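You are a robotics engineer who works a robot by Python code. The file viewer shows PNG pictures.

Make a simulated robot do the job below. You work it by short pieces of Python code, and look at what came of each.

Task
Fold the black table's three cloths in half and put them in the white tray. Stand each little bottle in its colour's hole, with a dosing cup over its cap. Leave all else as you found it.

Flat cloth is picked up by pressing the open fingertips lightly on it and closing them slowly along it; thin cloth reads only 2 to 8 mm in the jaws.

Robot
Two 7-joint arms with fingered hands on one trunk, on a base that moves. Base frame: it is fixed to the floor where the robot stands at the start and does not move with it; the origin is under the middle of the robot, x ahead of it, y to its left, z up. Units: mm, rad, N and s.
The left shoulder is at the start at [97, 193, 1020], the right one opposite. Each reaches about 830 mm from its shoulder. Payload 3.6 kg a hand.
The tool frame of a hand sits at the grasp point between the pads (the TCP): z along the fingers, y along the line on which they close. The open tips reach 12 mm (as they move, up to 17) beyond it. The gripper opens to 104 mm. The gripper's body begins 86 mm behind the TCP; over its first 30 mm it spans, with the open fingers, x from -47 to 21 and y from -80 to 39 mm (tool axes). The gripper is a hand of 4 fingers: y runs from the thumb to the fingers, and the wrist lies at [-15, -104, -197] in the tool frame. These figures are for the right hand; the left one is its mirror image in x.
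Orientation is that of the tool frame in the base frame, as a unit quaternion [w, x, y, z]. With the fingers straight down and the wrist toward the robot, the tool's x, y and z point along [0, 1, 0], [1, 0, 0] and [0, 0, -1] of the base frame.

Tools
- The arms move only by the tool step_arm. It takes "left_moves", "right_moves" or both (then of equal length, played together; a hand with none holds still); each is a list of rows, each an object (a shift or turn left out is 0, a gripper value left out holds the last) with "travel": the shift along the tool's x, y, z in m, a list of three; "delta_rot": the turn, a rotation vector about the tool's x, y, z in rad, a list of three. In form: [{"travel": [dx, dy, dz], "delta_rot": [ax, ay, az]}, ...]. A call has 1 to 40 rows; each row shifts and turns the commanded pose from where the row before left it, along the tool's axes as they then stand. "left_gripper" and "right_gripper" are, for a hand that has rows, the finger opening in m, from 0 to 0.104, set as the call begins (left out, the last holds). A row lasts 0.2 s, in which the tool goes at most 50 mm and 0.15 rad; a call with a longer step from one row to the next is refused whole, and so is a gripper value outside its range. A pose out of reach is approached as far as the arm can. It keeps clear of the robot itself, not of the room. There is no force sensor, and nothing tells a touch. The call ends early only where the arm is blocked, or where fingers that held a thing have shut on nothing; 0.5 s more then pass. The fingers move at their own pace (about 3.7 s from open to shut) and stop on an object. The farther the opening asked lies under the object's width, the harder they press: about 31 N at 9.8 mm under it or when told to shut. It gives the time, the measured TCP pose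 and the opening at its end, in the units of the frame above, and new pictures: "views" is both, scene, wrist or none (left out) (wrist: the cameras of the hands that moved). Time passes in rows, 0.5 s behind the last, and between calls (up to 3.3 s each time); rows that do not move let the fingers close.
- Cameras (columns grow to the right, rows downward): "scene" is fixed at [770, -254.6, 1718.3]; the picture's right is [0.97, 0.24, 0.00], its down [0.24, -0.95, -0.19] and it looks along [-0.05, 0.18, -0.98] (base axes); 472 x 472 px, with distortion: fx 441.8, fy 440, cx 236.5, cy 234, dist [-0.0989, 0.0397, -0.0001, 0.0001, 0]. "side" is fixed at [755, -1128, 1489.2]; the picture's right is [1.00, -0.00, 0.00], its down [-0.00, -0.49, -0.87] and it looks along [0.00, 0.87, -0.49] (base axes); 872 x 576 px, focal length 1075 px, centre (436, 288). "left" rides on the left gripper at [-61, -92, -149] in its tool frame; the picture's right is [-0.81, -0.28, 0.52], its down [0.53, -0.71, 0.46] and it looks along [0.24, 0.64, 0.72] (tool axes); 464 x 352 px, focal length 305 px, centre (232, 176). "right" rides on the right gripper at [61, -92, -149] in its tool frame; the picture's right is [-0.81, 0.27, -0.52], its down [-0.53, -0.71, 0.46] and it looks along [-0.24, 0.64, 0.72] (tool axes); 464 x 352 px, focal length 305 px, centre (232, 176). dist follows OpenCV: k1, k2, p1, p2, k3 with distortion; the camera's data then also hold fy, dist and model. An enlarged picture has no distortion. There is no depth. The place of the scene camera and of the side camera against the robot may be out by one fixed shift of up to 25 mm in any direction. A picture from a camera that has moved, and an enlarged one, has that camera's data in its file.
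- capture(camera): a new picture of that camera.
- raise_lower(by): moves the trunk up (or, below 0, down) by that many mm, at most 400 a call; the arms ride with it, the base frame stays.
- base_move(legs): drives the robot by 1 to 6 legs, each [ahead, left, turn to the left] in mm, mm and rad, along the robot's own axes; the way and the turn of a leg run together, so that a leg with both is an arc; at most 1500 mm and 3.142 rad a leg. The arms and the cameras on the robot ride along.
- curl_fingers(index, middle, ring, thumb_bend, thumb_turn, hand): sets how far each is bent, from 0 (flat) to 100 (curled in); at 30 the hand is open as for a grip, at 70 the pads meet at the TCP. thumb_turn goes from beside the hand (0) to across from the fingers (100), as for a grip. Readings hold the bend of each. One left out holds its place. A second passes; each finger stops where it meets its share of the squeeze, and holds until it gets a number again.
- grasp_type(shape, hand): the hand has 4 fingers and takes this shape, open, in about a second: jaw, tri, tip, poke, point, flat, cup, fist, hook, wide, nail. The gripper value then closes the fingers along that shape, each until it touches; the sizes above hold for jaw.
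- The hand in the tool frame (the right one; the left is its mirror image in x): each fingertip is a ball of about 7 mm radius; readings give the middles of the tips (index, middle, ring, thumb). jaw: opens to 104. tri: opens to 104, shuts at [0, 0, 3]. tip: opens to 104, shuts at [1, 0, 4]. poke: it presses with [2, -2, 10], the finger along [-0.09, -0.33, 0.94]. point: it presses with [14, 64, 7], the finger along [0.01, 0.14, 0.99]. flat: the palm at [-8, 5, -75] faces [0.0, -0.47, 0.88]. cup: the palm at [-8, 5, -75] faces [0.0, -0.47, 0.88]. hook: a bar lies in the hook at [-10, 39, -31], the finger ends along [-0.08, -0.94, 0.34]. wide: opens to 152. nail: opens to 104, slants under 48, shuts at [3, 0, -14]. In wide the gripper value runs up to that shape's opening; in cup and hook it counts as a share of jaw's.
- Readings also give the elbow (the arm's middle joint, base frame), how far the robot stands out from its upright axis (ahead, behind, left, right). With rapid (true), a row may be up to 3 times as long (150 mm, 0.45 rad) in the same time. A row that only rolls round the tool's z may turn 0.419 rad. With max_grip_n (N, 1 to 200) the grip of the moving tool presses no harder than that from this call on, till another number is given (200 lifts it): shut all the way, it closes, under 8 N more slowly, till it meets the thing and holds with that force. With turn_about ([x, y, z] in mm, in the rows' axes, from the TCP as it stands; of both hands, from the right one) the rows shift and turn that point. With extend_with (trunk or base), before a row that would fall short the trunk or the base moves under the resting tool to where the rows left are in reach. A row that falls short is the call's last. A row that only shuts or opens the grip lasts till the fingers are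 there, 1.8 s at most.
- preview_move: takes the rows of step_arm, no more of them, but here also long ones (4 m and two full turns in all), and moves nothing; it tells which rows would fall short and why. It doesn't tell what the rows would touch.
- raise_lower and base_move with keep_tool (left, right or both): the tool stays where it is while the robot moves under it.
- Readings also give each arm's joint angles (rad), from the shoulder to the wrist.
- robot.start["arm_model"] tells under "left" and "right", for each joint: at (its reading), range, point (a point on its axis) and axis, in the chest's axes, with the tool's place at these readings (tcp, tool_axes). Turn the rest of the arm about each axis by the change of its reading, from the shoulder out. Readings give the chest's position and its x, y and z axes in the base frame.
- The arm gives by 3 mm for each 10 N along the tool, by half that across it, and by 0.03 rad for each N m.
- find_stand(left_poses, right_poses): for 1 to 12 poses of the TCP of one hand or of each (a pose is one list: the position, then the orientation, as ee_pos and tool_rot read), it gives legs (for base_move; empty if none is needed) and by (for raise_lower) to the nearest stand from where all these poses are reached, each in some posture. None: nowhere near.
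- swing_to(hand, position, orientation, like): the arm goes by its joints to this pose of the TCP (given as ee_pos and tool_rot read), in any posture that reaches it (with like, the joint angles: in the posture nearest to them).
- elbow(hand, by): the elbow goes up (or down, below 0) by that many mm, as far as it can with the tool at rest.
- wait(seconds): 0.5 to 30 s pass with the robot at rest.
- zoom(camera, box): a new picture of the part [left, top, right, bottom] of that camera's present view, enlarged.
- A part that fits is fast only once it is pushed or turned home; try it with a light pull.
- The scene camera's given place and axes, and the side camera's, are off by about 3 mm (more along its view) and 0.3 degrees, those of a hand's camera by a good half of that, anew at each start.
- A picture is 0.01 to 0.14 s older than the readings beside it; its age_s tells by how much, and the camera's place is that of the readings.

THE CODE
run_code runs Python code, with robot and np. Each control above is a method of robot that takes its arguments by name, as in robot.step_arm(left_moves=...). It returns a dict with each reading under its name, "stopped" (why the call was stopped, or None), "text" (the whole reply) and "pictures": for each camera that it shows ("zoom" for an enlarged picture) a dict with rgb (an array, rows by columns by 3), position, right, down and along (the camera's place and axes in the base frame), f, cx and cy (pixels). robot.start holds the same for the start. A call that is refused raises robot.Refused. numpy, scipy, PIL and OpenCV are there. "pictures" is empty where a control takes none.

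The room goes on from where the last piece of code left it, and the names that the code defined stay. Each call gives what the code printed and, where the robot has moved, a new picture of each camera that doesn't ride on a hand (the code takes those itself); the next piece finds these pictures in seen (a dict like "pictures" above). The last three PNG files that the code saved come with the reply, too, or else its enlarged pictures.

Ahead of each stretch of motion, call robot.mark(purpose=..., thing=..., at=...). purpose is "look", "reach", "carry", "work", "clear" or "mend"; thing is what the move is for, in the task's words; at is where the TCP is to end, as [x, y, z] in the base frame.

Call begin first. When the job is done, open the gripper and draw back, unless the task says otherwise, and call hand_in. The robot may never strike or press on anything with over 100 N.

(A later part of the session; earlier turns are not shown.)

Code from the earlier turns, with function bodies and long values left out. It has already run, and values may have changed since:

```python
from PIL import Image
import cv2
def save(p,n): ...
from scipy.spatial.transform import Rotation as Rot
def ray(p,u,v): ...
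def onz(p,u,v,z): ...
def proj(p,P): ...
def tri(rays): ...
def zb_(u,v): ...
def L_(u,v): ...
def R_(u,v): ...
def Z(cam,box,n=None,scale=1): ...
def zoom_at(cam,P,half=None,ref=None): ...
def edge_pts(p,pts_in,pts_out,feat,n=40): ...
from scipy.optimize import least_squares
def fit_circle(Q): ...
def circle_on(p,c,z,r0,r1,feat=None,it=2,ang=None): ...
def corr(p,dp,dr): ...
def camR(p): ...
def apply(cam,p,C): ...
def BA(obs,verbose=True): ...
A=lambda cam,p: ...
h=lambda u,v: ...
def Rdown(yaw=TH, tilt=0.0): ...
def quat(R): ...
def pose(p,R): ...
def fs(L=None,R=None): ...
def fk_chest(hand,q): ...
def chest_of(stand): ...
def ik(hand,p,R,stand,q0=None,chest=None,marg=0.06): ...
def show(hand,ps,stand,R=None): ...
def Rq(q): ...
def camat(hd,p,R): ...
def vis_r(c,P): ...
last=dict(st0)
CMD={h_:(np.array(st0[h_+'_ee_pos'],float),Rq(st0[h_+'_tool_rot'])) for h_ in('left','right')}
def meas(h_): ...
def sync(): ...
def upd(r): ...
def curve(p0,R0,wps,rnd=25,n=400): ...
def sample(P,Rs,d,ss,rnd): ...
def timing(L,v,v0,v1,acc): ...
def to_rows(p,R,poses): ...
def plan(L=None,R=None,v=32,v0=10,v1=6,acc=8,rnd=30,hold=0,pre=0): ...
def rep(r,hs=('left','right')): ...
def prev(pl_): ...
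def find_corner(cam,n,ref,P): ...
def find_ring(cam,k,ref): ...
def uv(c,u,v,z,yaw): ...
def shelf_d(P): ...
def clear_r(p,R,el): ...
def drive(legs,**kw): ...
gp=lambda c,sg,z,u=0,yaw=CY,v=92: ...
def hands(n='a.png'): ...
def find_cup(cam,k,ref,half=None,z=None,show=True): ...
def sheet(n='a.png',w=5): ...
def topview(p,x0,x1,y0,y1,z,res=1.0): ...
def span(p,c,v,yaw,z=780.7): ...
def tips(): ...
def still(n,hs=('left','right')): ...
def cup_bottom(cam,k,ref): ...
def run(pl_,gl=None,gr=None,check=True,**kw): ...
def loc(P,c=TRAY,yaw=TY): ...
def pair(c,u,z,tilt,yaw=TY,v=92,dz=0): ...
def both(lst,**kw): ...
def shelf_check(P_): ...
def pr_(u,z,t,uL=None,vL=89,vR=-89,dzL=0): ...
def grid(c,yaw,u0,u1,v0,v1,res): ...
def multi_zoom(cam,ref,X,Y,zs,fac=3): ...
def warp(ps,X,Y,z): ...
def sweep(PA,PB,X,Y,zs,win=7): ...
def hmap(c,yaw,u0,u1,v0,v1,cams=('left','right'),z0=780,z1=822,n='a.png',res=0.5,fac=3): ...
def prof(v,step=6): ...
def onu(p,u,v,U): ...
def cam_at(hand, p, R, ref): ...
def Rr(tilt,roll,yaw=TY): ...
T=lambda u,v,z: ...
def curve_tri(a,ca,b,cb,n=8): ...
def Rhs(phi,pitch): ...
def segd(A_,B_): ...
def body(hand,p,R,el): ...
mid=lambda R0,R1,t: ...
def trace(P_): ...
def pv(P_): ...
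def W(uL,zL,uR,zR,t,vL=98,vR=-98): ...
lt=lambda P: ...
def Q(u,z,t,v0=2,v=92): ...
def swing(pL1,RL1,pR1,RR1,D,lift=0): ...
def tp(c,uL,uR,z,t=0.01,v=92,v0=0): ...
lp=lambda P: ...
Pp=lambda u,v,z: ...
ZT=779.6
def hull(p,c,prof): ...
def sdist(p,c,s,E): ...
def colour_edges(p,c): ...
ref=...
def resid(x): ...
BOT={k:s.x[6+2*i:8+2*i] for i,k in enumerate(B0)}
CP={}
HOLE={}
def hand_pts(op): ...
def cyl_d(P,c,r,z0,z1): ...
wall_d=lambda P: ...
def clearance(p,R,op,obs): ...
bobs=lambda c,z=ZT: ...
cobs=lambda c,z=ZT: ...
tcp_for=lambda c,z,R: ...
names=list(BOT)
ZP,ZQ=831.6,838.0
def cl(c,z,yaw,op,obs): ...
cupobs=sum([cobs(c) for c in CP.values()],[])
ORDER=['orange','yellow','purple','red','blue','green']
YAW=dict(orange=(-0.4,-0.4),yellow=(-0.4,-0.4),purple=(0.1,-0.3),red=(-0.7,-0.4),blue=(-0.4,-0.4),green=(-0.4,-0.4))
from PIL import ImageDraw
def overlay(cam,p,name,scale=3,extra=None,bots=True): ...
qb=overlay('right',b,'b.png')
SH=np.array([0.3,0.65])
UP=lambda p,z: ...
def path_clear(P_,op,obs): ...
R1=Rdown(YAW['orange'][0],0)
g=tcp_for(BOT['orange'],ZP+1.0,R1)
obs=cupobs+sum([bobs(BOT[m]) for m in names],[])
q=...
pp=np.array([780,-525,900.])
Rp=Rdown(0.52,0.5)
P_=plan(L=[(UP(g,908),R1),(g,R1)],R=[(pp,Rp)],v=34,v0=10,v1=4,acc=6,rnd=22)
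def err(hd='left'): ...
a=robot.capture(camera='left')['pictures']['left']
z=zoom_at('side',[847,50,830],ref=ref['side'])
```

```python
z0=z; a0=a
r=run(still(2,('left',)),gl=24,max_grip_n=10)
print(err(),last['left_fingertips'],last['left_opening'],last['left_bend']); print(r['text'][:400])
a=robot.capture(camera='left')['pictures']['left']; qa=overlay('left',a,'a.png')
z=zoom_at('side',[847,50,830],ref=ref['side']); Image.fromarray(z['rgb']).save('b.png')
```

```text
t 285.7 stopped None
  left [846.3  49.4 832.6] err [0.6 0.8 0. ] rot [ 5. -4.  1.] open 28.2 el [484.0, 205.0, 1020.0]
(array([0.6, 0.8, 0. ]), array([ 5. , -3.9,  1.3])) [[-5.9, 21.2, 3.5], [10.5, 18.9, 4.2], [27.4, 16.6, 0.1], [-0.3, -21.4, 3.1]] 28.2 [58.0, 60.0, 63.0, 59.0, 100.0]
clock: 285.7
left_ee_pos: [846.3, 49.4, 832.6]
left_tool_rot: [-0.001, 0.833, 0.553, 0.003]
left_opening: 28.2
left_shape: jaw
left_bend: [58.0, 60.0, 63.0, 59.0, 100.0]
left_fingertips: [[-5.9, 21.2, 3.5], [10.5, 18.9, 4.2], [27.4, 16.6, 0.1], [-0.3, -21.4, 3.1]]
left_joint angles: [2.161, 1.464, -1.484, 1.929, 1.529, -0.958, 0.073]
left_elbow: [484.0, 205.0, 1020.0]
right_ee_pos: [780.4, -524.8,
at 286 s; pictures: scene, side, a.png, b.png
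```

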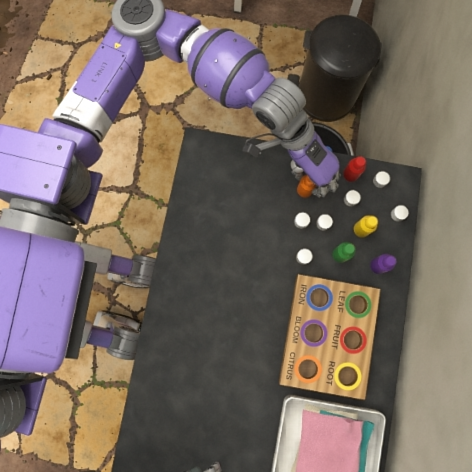

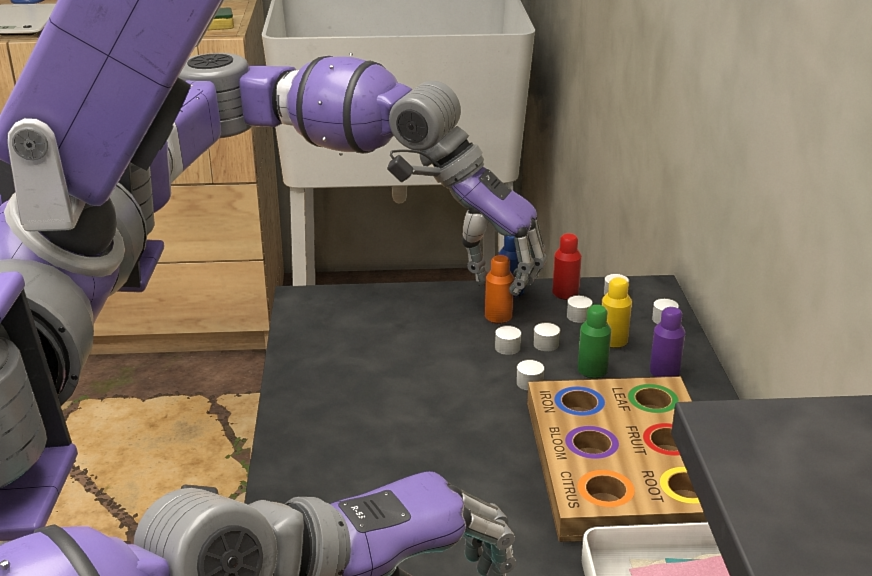

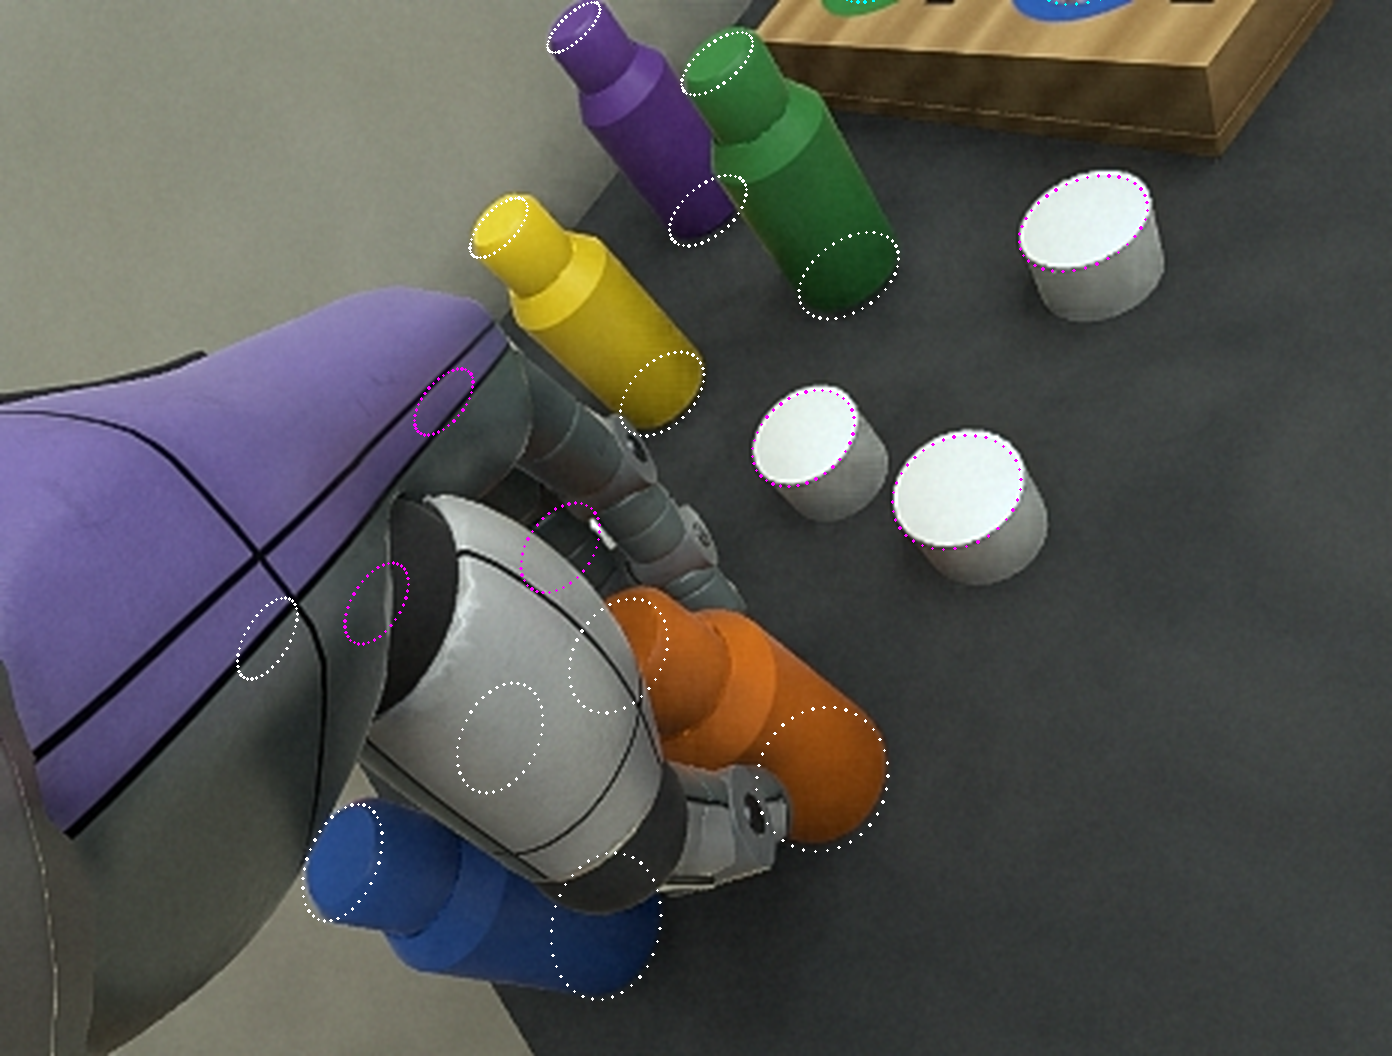

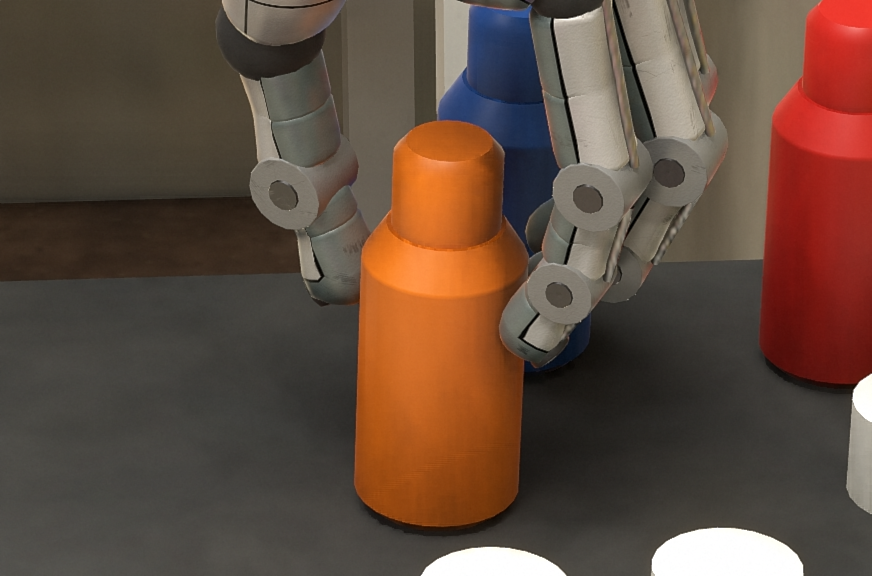

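```python
def AC(cam,p):
    q=A(cam,p)
    if cam in('scene','side'): q['position']=np.array(q['position'])+np.array([SH[0],SH[1],0])
    return q
def zc(cam,P,mm=60):
    p=A(cam,robot.capture(camera=cam)['pictures'][cam]) if cam in('left','right') else ref[cam]
    dist=(np.array(P)-p['position'])@p['along']; H,W=p['rgb'].shape[:2]
    half=max(mm*p['f']/dist*W/H,W/12); half=min(half,W/2-1)
    return AC(cam,zoom_at(cam,P,half=half,ref=p))
def axR(t): return Rot.from_rotvec([t[0],t[1],0]).as_matrix()
# prof: list of (r0,z0,r1,z1) side pieces ; rims: list of (r,z,sign) sign=-1 bottom, +1 top
BPROF=dict(side=[(17.2,5,17.2,56,14),(11.1,68,11.1,80,5)],rims=[(16.9,1.6,-1),(10.4,84.0,1)])
def sil(q,x,prof):
    """3D silhouette points in the object's frame, with outward normals"""
    Rm=axR(x[3:5]); o=Rm.T@(np.array(q['position'])-x[:3]); az=np.arctan2(o[1],o[0]); dd=np.hypot(o[0],o[1]); P=[];N=[]
    for r0,z0,r1,z1,n in prof['side']:
        for t in np.linspace(0,1,n):
            r=r0+(r1-r0)*t; zz=z0+(z1-z0)*t; k=(r1-r0)/(z1-z0); ca=(r+k*(o[2]-zz))/dd
            if abs(ca)>=1: continue
            for s in(-1,1):
                a_=az+s*np.arccos(ca); u=np.array([np.cos(a_),np.sin(a_),0]); P.append(u*r+[0,0,zz]); N.append(u-[0,0,k])
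    for r,zz,sg in prof['rims']:
        near=(sg<0)==(o[2]>zz)
        for a_ in np.linspace(-1.1,1.1,11)+az+(0 if near else np.pi):
            u=np.array([np.cos(a_),np.sin(a_),0]); p=u*r+[0,0,zz]; tg=np.array([-u[1],u[0],0]); n=np.cross(tg,p-o); n/=np.linalg.norm(n)
            if n@(u+[0,0,sg])<0: n=-n
            P.append(p);N.append(n)
    N=np.array(N); return np.array(P),N/np.linalg.norm(N,axis=1)[:,None]
def fit_obj(qs,x0,prof,inside,rng=(3.0,1.5,1.0),prior=None,draw=None):
    x=np.array(x0,float); ims=[cv2.GaussianBlur(q['rgb'].astype(np.float32),(0,0),1.0) for q in qs]
    prior=np.array([0.02,0.02,0.02,1,1]) if prior is None else np.array(prior)
    for w in rng:
        obs_=[]
        for q,im in zip(qs,ims):
            P,N=sil(q,x,prof); Rm=axR(x[3:5]); Pw=P@Rm.T+x[:3]; Nw=N@Rm.T; keep=[]
            for i in range(len(P)):
                t=np.linspace(-w-1,w+1,61); xy=proj(q,Pw[i]+t[:,None]*Nw[i])
                if xy.min()<1 or xy[:,0].max()>im.shape[1]-2 or xy[:,1].max()>im.shape[0]-2: continue
                s=cv2.remap(im,xy[:,0].astype(np.float32)[None],xy[:,1].astype(np.float32)[None],cv2.INTER_LINEAR)[0].astype(float)
                gr=np.linalg.norm(np.gradient(s,t,axis=0),axis=1); gr=np.convolve(gr,np.ones(3)/3,'same'); g2=np.where(np.abs(t)<=w,gr,0); j=np.argmax(g2)
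                if gr[j]<14 or abs(t[j])>w-0.12: continue
                k=int(round(0.8/(t[1]-t[0])))
                if not inside(s[max(j-k,0)]): continue
                lo,hi=max(j-4,0),j+5; ww=np.maximum(gr[lo:hi]-gr[j]*0.5,0); tj=(t[lo:hi]*ww).sum()/ww.sum()
                keep.append((P[i],Nw[i],Pw[i]+tj*Nw[i]))
            obs_.append(keep)
        al=[k for ks in obs_ for k in ks]; Pp=np.array([k[0] for k in al]); Nn=np.array([k[1] for k in al]); Ee=np.array([k[2] for k in al])
        f=lambda y:np.r_[((Pp@axR(y[3:5]).T+y[:3]-Ee)*Nn).sum(1),(y-np.array(x0))*prior]
        s_=least_squares(f,x,loss='cauchy',f_scale=0.25,x_scale=[1,1,1,.02,.02]); x=s_.x
    res=s_.fun[:len(al)]; i=0; info=[]
    for ks in obs_: info.append((len(ks),round(float(np.median(np.abs(res[i:i+len(ks)]))),2) if ks else None)); i+=len(ks)
    if draw:
        tiles=[]
        for q,ks in zip(qs,obs_):
            im=Image.fromarray(q['rgb']); sc=640/im.height; im=im.resize((int(im.width*sc),640),Image.LANCZOS); dr=ImageDraw.Draw(im)
            P,N=sil(q,x,prof)
            for u,v in (proj(q,P@axR(x[3:5]).T+x[:3])+.5)*sc: dr.ellipse([u-1.5,v-1.5,u+1.5,v+1.5],fill=(0,255,255))
            for k in ks:
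                u,v=(proj(q,k[2])+.5)*sc; dr.ellipse([u-3.5,v-3.5,u+3.5,v+3.5],outline=(255,0,255))
            c0=(im.width-600)//2; tiles.append(np.array(im)[:,c0:c0+600])
        Image.fromarray(np.hstack(tiles)).save(draw)
    return x,info
HUE=dict(orange=13,yellow=25,purple=137,red=0,blue=108,green=60)
def ins(n):
    def f(c):
        hh,ss,vv=cv2.cvtColor(np.uint8([[np.clip(c,0,255)]]),cv2.COLOR_RGB2HSV)[0,0].astype(int)
        return abs((hh-HUE[n]+90)%180-90)<(14 if n in('green','purple','blue') else 8) and ss>(100 if n in('green','purple','blue') else 150)
    return f
x0=[*BOT['orange'],ZT,0,0]; P0=np.array(x0[:3])+[0,0,42]
qs=[zc(c,P0) for c in('left','side','scene')]
x,info=fit_obj(qs,x0,BPROF,ins('orange'),draw='a.png'); print((x[:3]-x0[:3]).round(2),np.degrees(x[3:]).round(2),info)
def to_hand(x):
    p,R=meas('left'); return R.T@(x[:3]-p),R.T@axR(x[3:5])[:,2]
def from_hand(hb,p=None,R=None):
    if p is None: p,R=meas('left')
    ax=R@hb[1]; return np.r_[p+R@hb[0],-ax[1],ax[0]]
HB=to_hand(x); print(HB)
```

```text
[ 0.9 -0.6  1.6] [ 1.5 -0. ] [(30, 0.35), (56, 0.22), (36, 0.14)]
(array([ 0.8,  1.4, 51.4]), array([-0.,  0., -1.]))
at 286 s; pictures: a.png
```

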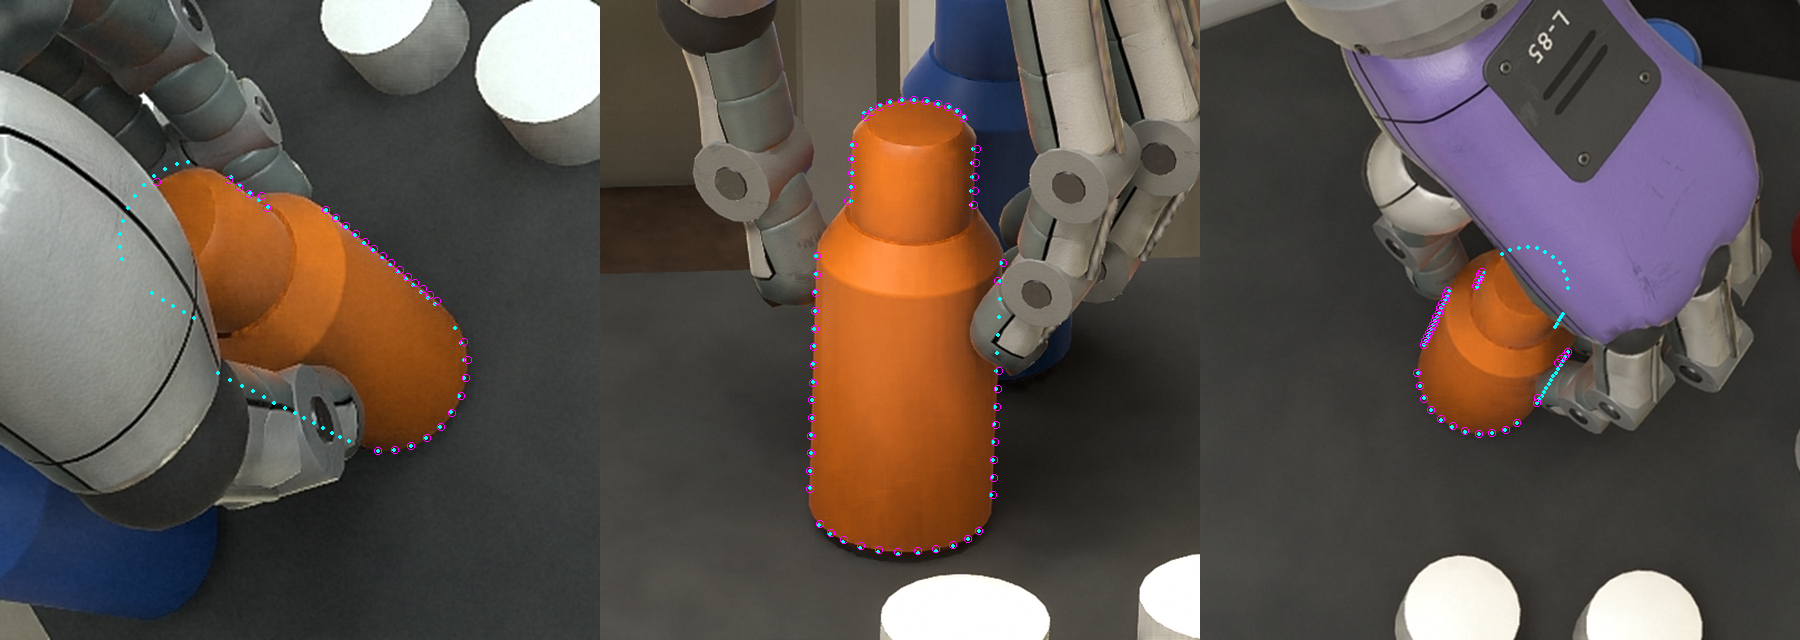

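```python
QS={n:[zc(c,[*BOT[n],ZT+42]) for c in('left','side','scene')] for n in('yellow','green','purple')}
QS['red']=[zc(c,[*BOT['red'],ZT+42]) for c in('side','scene')]
for rb,zb,zt in [(17.2,1.6,84),(17.4,2.5,84),(17.4,3.2,84),(17.4,3.2,83.3),(17.4,4,83.3)]:
    pr=dict(side=[(rb,6,rb,56,14),(11.2,68,11.2,80,5)],rims=[(rb-0.1,zb,-1),(10.4,zt,1)]); print(rb,zb,zt)
    for n,qq in QS.items():
        x0=[*BOT[n],ZT,0,0]; xx,info=fit_obj(qq,x0,pr,ins(n),draw='a.png' if n=='yellow' else None); print('  ',n,[round(float(v),2) for v in (xx[:3]-x0[:3])],[round(float(v),2) for v in np.degrees(xx[3:])],info)
zz=zc('left',[*BOT['green'],ZT+5],mm=25); Image.fromarray(zz['rgb']).resize((928,704),Image.LANCZOS).save('b.png')
```

```text
17.2 1.6 84
   yellow [-0.21, -0.79, 1.3] [0.38, -0.37] [(58, 0.33), (42, 0.51), (56, 0.36)]
   green [-0.12, -0.54, 1.4] [0.76, -0.48] [(48, 0.35), (53, 0.24), (47, 0.18)]
   purple [-0.1, -0.06, 1.23] [0.73, -0.43] [(30, 0.25), (35, 0.14), (40, 0.18)]
   red [0.09, -0.3, 0.63] [-0.01, -0.13] [(49, 0.18), (57, 0.23)]
17.4 2.5 84
   yellow [-0.62, -1.21, 1.21] [0.03, -0.05] [(56, 0.15), (42, 0.43), (56, 0.25)]
   green [-0.07, -0.49, 1.11] [0.7, -0.34] [(44, 0.27), (54, 0.09), (48, 0.18)]
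   purple [-0.01, -0.05, 1.11] [0.63, -0.38] [(32, 0.3), (36, 0.11), (42, 0.13)]
   red [0.18, -0.42, 0.62] [-0.1, -0.15] [(49, 0.09), (59, 0.08)]
17.4 3.2 84
   yellow [-1.04, -1.3, 0.97] [-0.07, 0.35] [(57, 0.11), (41, 0.56), (52, 0.21)]
   green [-0.23, -0.96, 0.78] [0.19, -0.14] [(49, 0.11), (55, 0.15), (48, 0.34)]
   purple [-0.15, -0.2, 0.93] [0.43, -0.25] [(33, 0.22), (36, 0.15), (40, 0.09)]
   red [0.11, -0.63, 0.24] [-0.42, -0.05] [(49, 0.15), (57, 0.07)]
17.4 3.2 83.3
   yellow [-1.22, -1.33, 1.51] [-0.14, 0.53] [(57, 0.14), (37, 0.61), (53, 0.2)]
   green [-0.23, -0.88, 0.79] [0.29, -0.14] [(46, 0.13), (56, 0.17), (49, 0.29)]
   purple [-0.25, -0.22, 1.34] [0.34, -0.12] [(34, 0.3), (38, 0.19), (42, 0.1)]
   red [0.05, -0.77, 0.33] [-0.72, 0.04] [(50, 0.21), (58, 0.08)]
17.4 4 83.3
   yellow [-0.96, -1.23, 1.81] [0.01, 0.27] [(50, 0.16), (35, 0.62), (54, 0.2)]
   green [-0.36, -0.88, 1.7] [0.23, -0.02] [(44, 0.18), (45, 0.2), (45, 0.2)]
   purple [-0.38, -0.33, 1.17] [0.22, 0.02] [(31, 0.35), (36, 0.21), (42, 0.1)]
   red [-0.12, -1.34, 1.26] [-0.85, 0.06] [(46, 0.16), (57, 0.13)]
at 286 s; pictures: a.png, b.png
```

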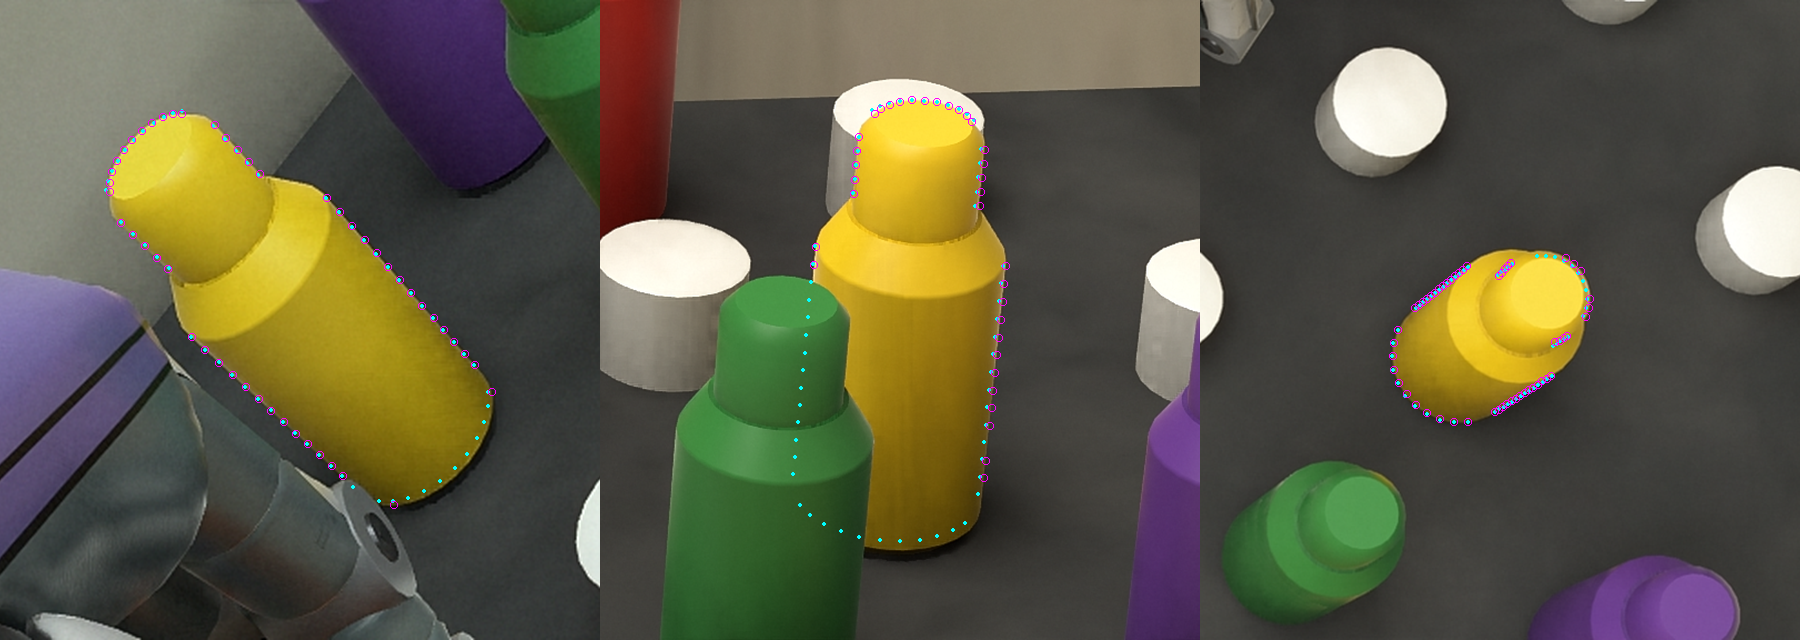

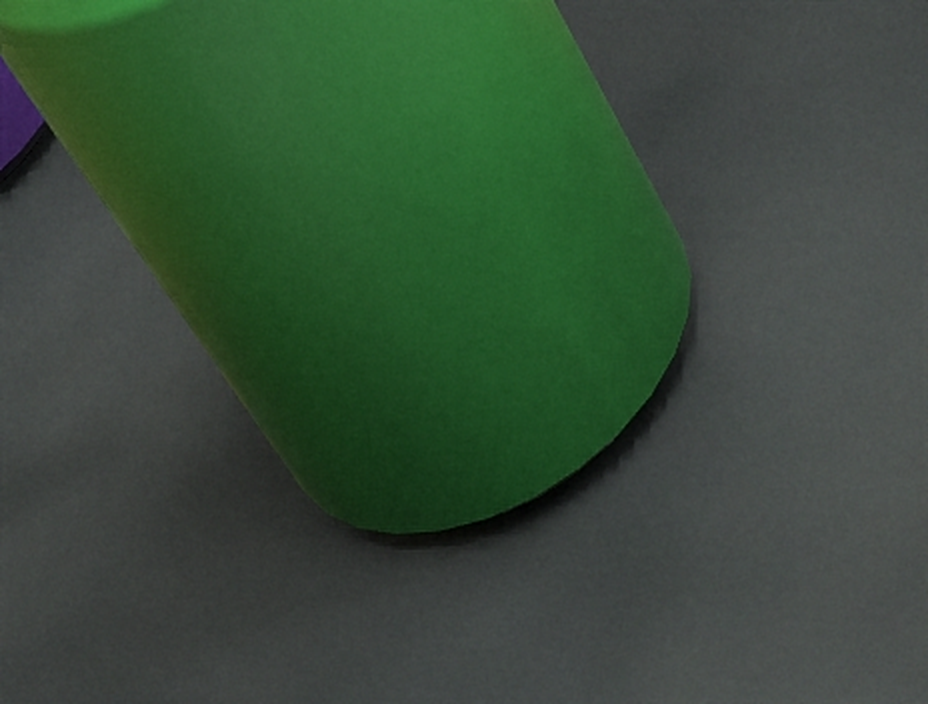

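```python
BPROF=dict(side=[(17.45,6,17.45,56,14),(11.25,68,11.25,80,5)],rims=[(17.35,3.4,-1),(9.2,85.8,1)])
fl=lambda v,n=2:[round(float(t),n) for t in v]
for n,qq in QS.items():
    x0=[*BOT[n],ZT,0,0]; xx,info=fit_obj(qq,x0,BPROF,ins(n)); print('  ',n,fl(xx[:3]-x0[:3]),fl(np.degrees(xx[3:])),info)
x0=[*BOT['orange'],ZT,0,0]; x,info=fit_obj(qs,x0,BPROF,ins('orange')); print(fl(x[:3]-x0[:3]),fl(np.degrees(x[3:])),info)
HB=to_hand(x); print(fl(HB[0]),fl(HB[1],3))
def pose_for(hb,foot,yaw):
    """TCP pose that puts the held thing upright with its foot at foot"""
    R=Rdown(yaw,0); ax=R@hb[1]; R=Rot.from_rotvec(np.cross(ax,[0,0,1.])).as_matrix()@R
    return np.array(foot,float)-R@hb[0],R
p2,R2=pose_for(HB,[*HOLE['orange'],818],-0.4); print(fl(p2))
p1=CMD['left'][0]
P_=plan(L=[(UP(p1,912),CMD['left'][1]),(UP(p2,912),R2),(p2,R2)],v=38,v0=8,v1=5,acc=7,rnd=30)
def carry_clear(P_,hb,obs,r=17.5,hgt=86):
    out=[]; prev=CMD['left']
    for p,R in P_['left']:
        d=[]
        for t in (0.25,0.5,0.75,1):
            f=prev[0]+(p-prev[0])*t+R@hb[0]
            for c,ro,z0,z1 in obs:
                dr_=np.hypot(*(f[:2]-c[:2]))-r-ro; dz=max(f[2]-z1,z0-f[2]-hgt); d.append(np.hypot(max(dr_,0),max(dz,0)) if max(dr_,dz)>0 else max(dr_,dz))
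        out.append(int(min(d))); prev=(p,R)
    return out
obs=cupobs+sum([bobs(BOT[m]) for m in names if m!='orange'],[])
print(len(P_['left']),pv(P_),carry_clear(P_,HB,obs),path_clear(P_,30,obs))
```

```text
yellow [-0.11, -0.38, -0.03] [0.63, -0.3] [(50, 0.4), (42, 0.21), (58, 0.18)]
   green [-0.09, -0.68, 0.08] [0.2, -0.22] [(47, 0.29), (56, 0.12), (52, 0.2)]
   purple [0.09, -0.01, 0.02] [0.5, -0.35] [(29, 0.16), (35, 0.08), (49, 0.08)]
   red [0.29, -0.29, -0.91] [-0.7, -0.04] [(48, 0.09), (57, 0.07)]
[0.97, -1.02, 0.29] [0.77, 0.09] [(33, 0.12), (53, 0.17), (35, 0.41)]
[0.5, 1.69, 52.71] [-0.006, 0.008, -1.0]
[928.17, -316.91, 870.7]
18 every row is in reach [35, 35, 35, 35, 40, 56, 57, 45, 44, 52, 66, 91, 123, 157, 186, 197, 195, 195] [26, 26, 31, 35, 51, 76, 62, 52, 49, 54, 75, 104, 137, 137, 134, 134, 134, 134]
at 286 s; pictures: scene, side
```

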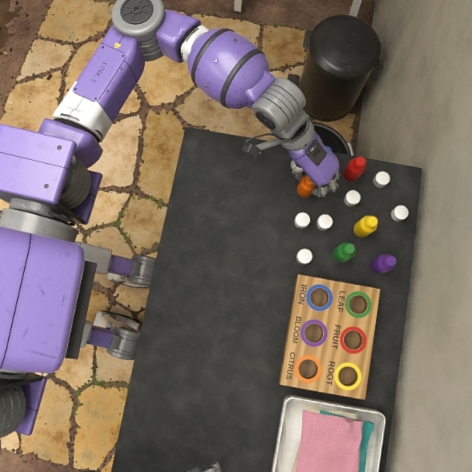

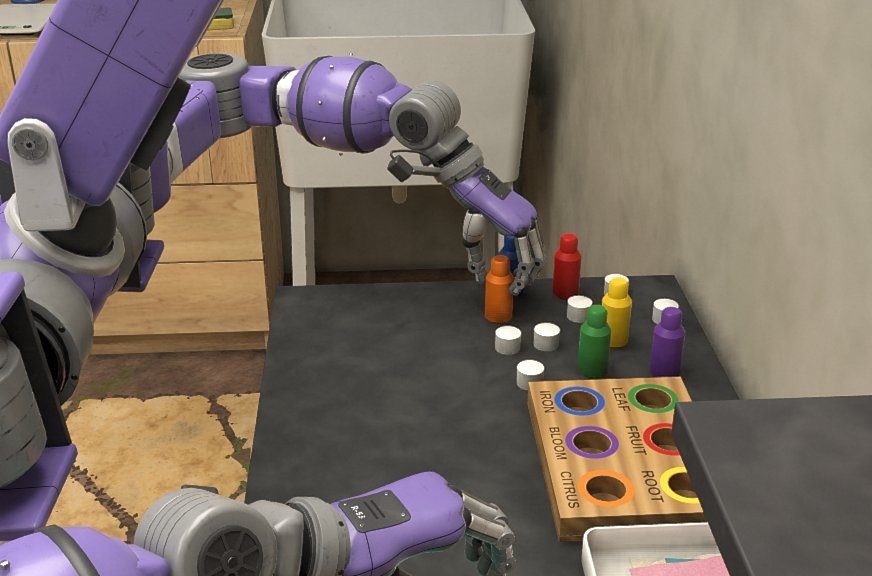

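```python
P_=plan(L=[(UP(p1,898),CMD['left'][1]),(UP(p2,898),R2),(p2,R2)],v=38,v0=8,v1=5,acc=7,rnd=30)
print(len(P_['left']),carry_clear(P_,HB,obs))
robot.mark(purpose='carry',thing='orange little bottle',at=UP(p2,839).round().tolist())
r=run(P_)
print(err(),last['left_fingertips'],last['left_opening'])
def look_bottle(n,hb,cams=('left','side','right'),draw='a.png',rng=(3.0,1.5,1.0)):
    x0=from_hand(hb); qs=[zc(c,x0[:3]+[0,0,36]) for c in cams]
    x,info=fit_obj(qs,x0,BPROF,ins(n),draw=draw,rng=rng); print('moved in hand',fl(x[:3]-x0[:3]),'tilt',fl(np.degrees(x[3:])),info,'| off hole',fl(x[:2]-HOLE[n]),'foot z',round(x[2],1))
    return x,qs
x,qs=look_bottle('orange',HB)
def ring(q,n,r0=24,r1=30,ang=None):
    cc,rr,res,E=circle_on(q,HOLE[n],810,r0,r1,ang=ang); return fl(cc[:2]-HOLE[n]),round(float(rr),1),round(float(res),2)
for q in qs: print(ring(q,'orange'))
```

```text
17 [35, 35, 35, 36, 43, 43, 43, 40, 41, 45, 65, 96, 131, 165, 189, 195, 195]
t 289.5 stopped None
  left [ 928.6 -316.6  869.5] err [ 0.4  0.3 -1.2] rot [ 2. -6.  1.] open 27.8 el [717.0, 3.0, 1051.0]
(array([ 0.4,  0.3, -1.2]), array([ 1.8, -6.2,  1.4])) [[-5.9, 21.2, 3.5], [10.5, 18.9, 4.2], [27.4, 16.6, 0.1], [-0.3, -21.4, 3.1]] 27.8
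moved in hand [-0.83, 0.6, -0.21] tilt [0.72, -0.44] [(30, 0.27), (54, 0.07), (55, 0.25)] | off hole [-0.07, 1.0] foot z 816.6
([0.6, -0.84], 27.0, 0.02)
([-0.06, 0.03], 27.0, 0.02)
([0.08, -0.3], 27.0, 0.13)
at 290 s; pictures: scene, side, a.png
```

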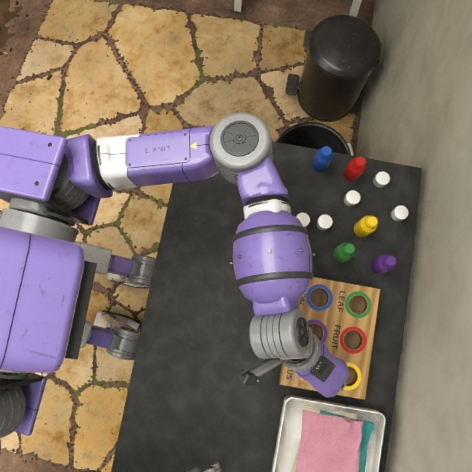

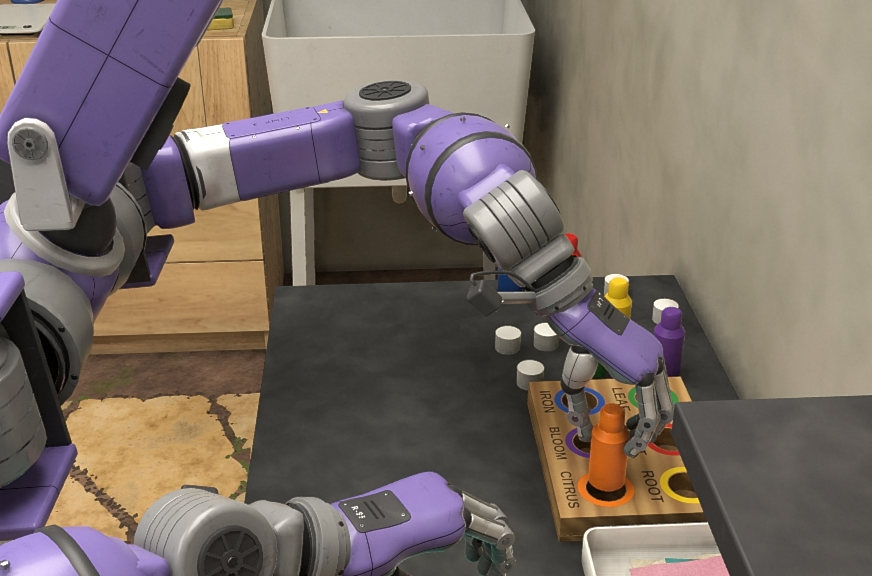

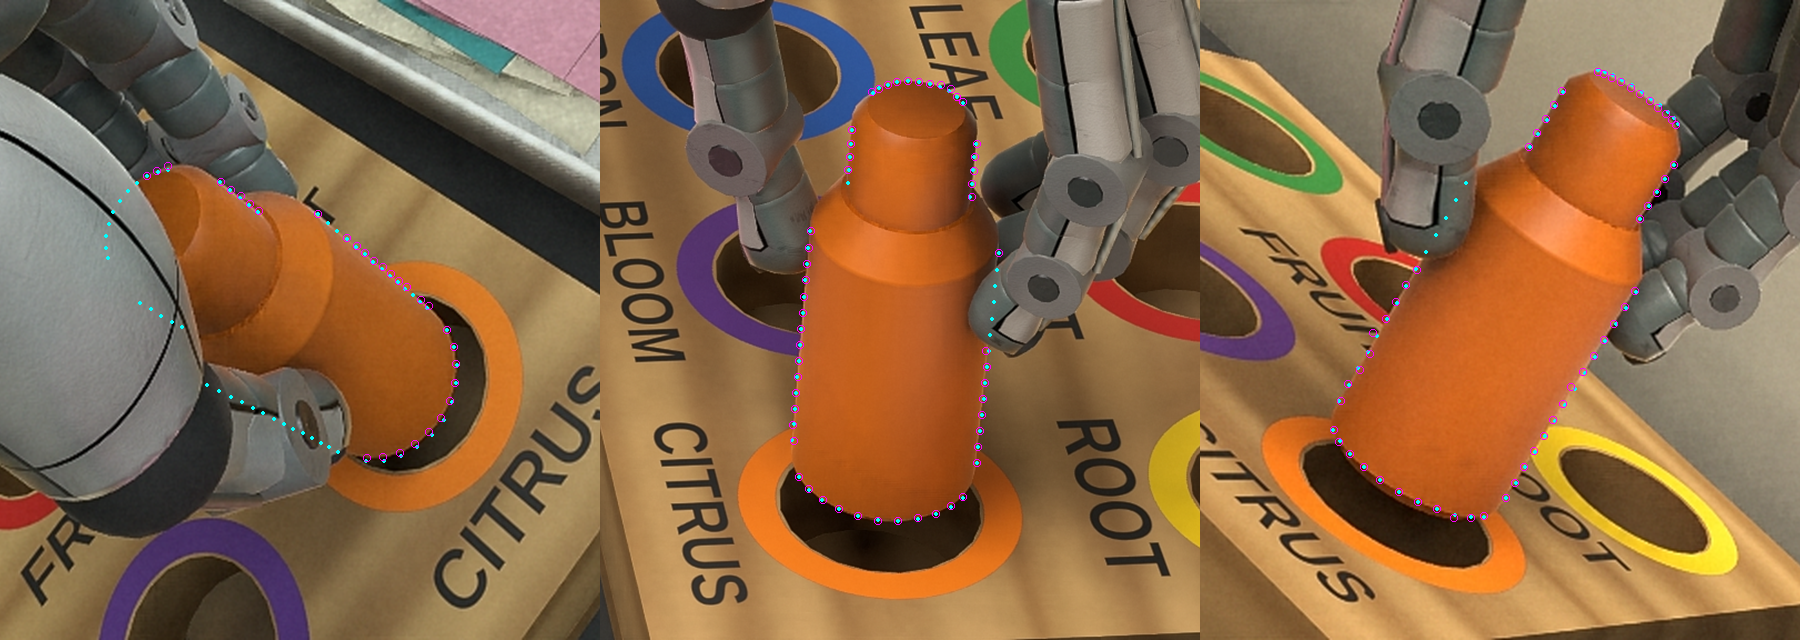

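```python
ZF=786.0
def insert(n,x,extra=(0,0)):
    p,R=CMD['left']; d=np.r_[HOLE[n]-x[:2]+extra,0]; dz=ZF+0.2-x[2]
    poses=[(p+d*min(1,k/1.0)+[0,0,dz*t],R) for k,t in zip(range(1,9),(0.12,0.3,0.52,0.74,0.91,1.0))]
    r=run({'left':poses}); print(err(),last['left_fingertips'],last['left_opening']); return r
HB=to_hand(x)
r=insert('orange',x,(0.2,-0.2))
x,qs=look_bottle('orange',HB)
```

```text
t 291.0 stopped None
  left [ 928.6 -317.7  840.1] err [ 0.2  0.4 -0.2] rot [ 2. -6.  1.] open 27.8 el [718.0, 3.0, 1034.0]
(array([ 0.2,  0.4, -0.2]), array([ 1.8, -6.2,  1.4])) [[-5.9, 21.2, 3.5], [10.5, 18.9, 4.2], [27.4, 16.6, 0.1], [-0.3, -21.4, 3.1]] 27.8
moved in hand [-0.23, -0.51, 0.06] tilt [0.2, -0.11] [(24, 0.11), (39, 0.13), (37, 0.16)] | off hole [-0.29, -0.61] foot z 787.3
at 291 s; pictures: scene, side, a.png
```

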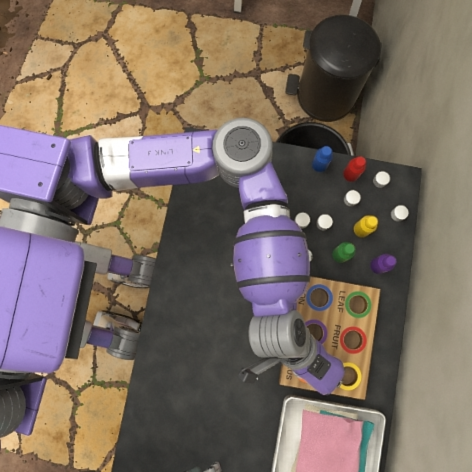

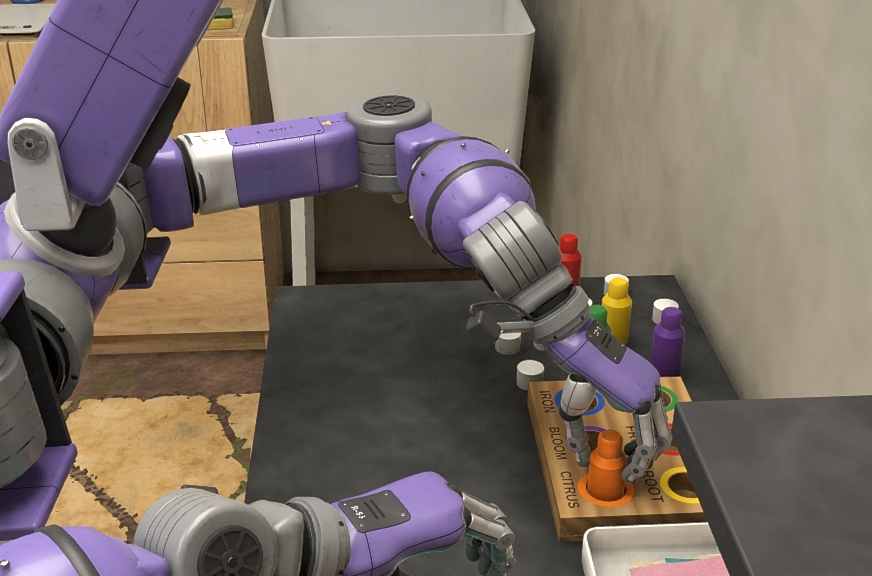

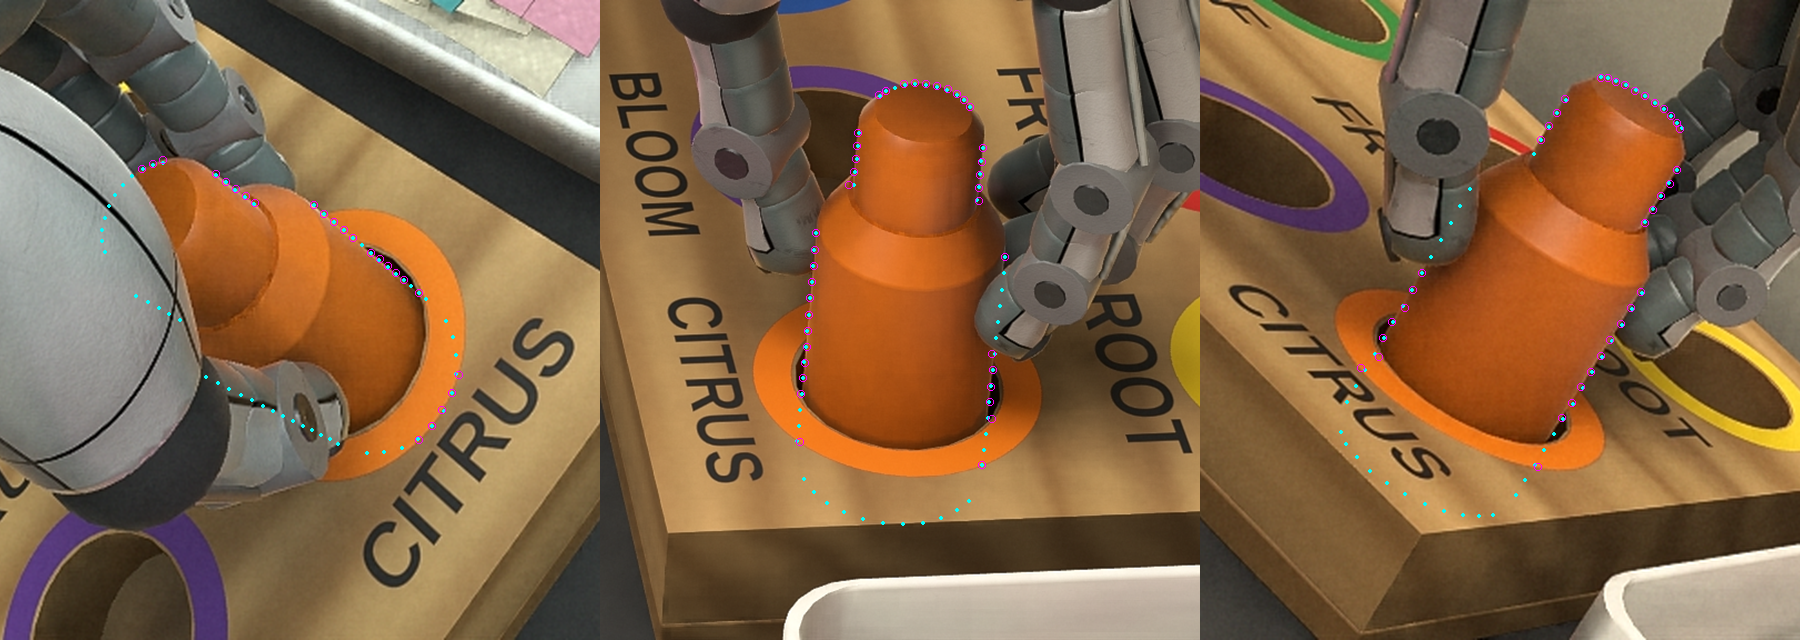

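```python
OFF=np.array([1.4,1.2,0]); placed={'orange':HOLE['orange']}; todo=[n for n in ORDER if n not in placed]
def all_obs(skip=None):
    o=sum([cobs(c) for c in CP.values()],[])
    for n in names:
        if n==skip: continue
        o+=bobs(HOLE[n],ZF+1) if n in placed else bobs(BOT[n],ZT+1)
    return o
def reach_bottle(n,prev,zt=908,go=True):
    p0,R0=CMD['left']; R1=Rdown(YAW[n][0],0); g=tcp_for(BOT[n],ZP+0.3,R1)-[0.4,0.5,0]
    up=plan(L=[(UP(p0,zt),R0),(UP(g,zt),R1),(g,R1)],v=38,v0=8,v1=4,acc=6,rnd=24,pre=2)
    print(len(up['left']),pv(up),path_clear(up,45,all_obs()))
    if go:
        robot.mark(purpose='reach',thing=n+' little bottle',at=g.round().tolist())
        r=run(up,gl=47); print(err(),last['left_opening'],last['left_joint angles'])
    return up
up=reach_bottle('yellow','orange',go=False)
print([p.round().tolist() for p,R in up['left']])
```

```text
19 every row is in reach [5, 5, 5, 5, 11, 13, 22, 31, 51, 83, 64, 38, 32, 33, 28, 12, 8, 5, 5]
[[928.0, -318.0, 840.0], [928.0, -318.0, 840.0], [928.0, -318.0, 848.0], [928.0, -318.0, 861.0], [928.0, -318.0, 879.0], [929.0, -315.0, 898.0], [932.0, -297.0, 908.0], [938.0, -264.0, 908.0], [945.0, -226.0, 908.0], [951.0, -189.0, 908.0], [958.0, -151.0, 908.0], [965.0, -114.0, 908.0], [971.0, -77.0, 908.0], [978.0, -39.0, 908.0], [983.0, -12.0, 900.0], [984.0, -8.0, 875.0], [984.0, -8.0, 853.0], [984.0, -8.0, 838.0], [984.0, -8.0, 832.0]]
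at 291 s; pictures: scene, side
```

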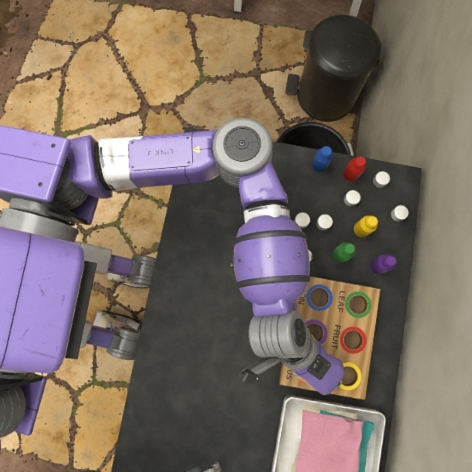

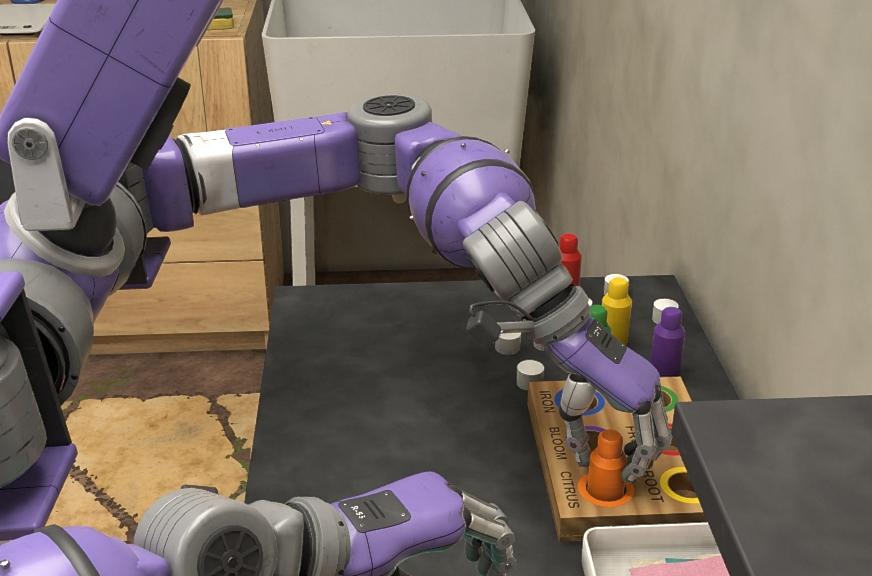

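```python
up=reach_bottle('yellow','orange')
def check_pre(n):
    x0=[*BOT[n],ZT,0,0]; qs=[zc(c,[*BOT[n],ZT+42]) for c in('left','side','scene')]
    x,info=fit_obj(qs,x0,BPROF,ins(n),draw='a.png'); hb=to_hand(x); print('vs table place',fl(x[:3]-x0[:3]),'tilt',fl(np.degrees(x[3:])),info,'in hand',fl(hb[0]),fl(hb[1],3)); return x,hb
x,hb=check_pre('yellow')
CAPPROF=dict(side=[(17.45,34,17.45,56,8),(11.25,68,11.25,80,5)],rims=[(9.2,85.8,1)])
def in_rack(n,cams=('side','right','scene'),draw='b.png'):
    x0=[*HOLE[n],ZF,0,0]; qs=[zc(c,[*HOLE[n],ZF+50],50) for c in cams]
    x,info=fit_obj(qs,x0,CAPPROF,ins(n),draw=draw,prior=[.02,.02,.02,5,5]); top=x[:3]+axR(x[3:5])@[0,0,80]
    print(n,'foot',fl(x[:3]-x0[:3]),'tilt',fl(np.degrees(x[3:])),'cap off hole',fl(top[:2]-HOLE[n]),info); return x
xo=in_rack('orange')
```

```text
19 every row is in reach [5, 5, 5, 5, 11, 13, 22, 31, 51, 83, 64, 38, 32, 33, 28, 12, 8, 5, 5]
t 296.2 stopped None
  left [984.2  -7.5 831.6] err [ 0.7  0.8 -0.3] rot [-2. -1.  1.] open 45.4 el [620.0, 141.0, 1015.0]
(array([ 0.7,  0.8, -0.3]), array([-1.7, -1.1,  1.3])) 45.4 [2.168, 0.981, -1.477, 1.421, 1.515, -0.976, 0.04]
vs table place [-0.1, -0.18, -0.09] tilt [0.9, -0.3] [(24, 0.52), (35, 0.1), (44, 0.11)] in hand [0.85, 0.98, 52.09] [-0.018, 0.003, -1.0]
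orange foot [0.54, -0.19, 0.85] tilt [-0.32, -0.7] cap off hole [-0.44, 0.26] [(36, 0.18), (37, 0.22), (36, 0.16)]
at 296 s; pictures: scene, side, a.png, b.png
```

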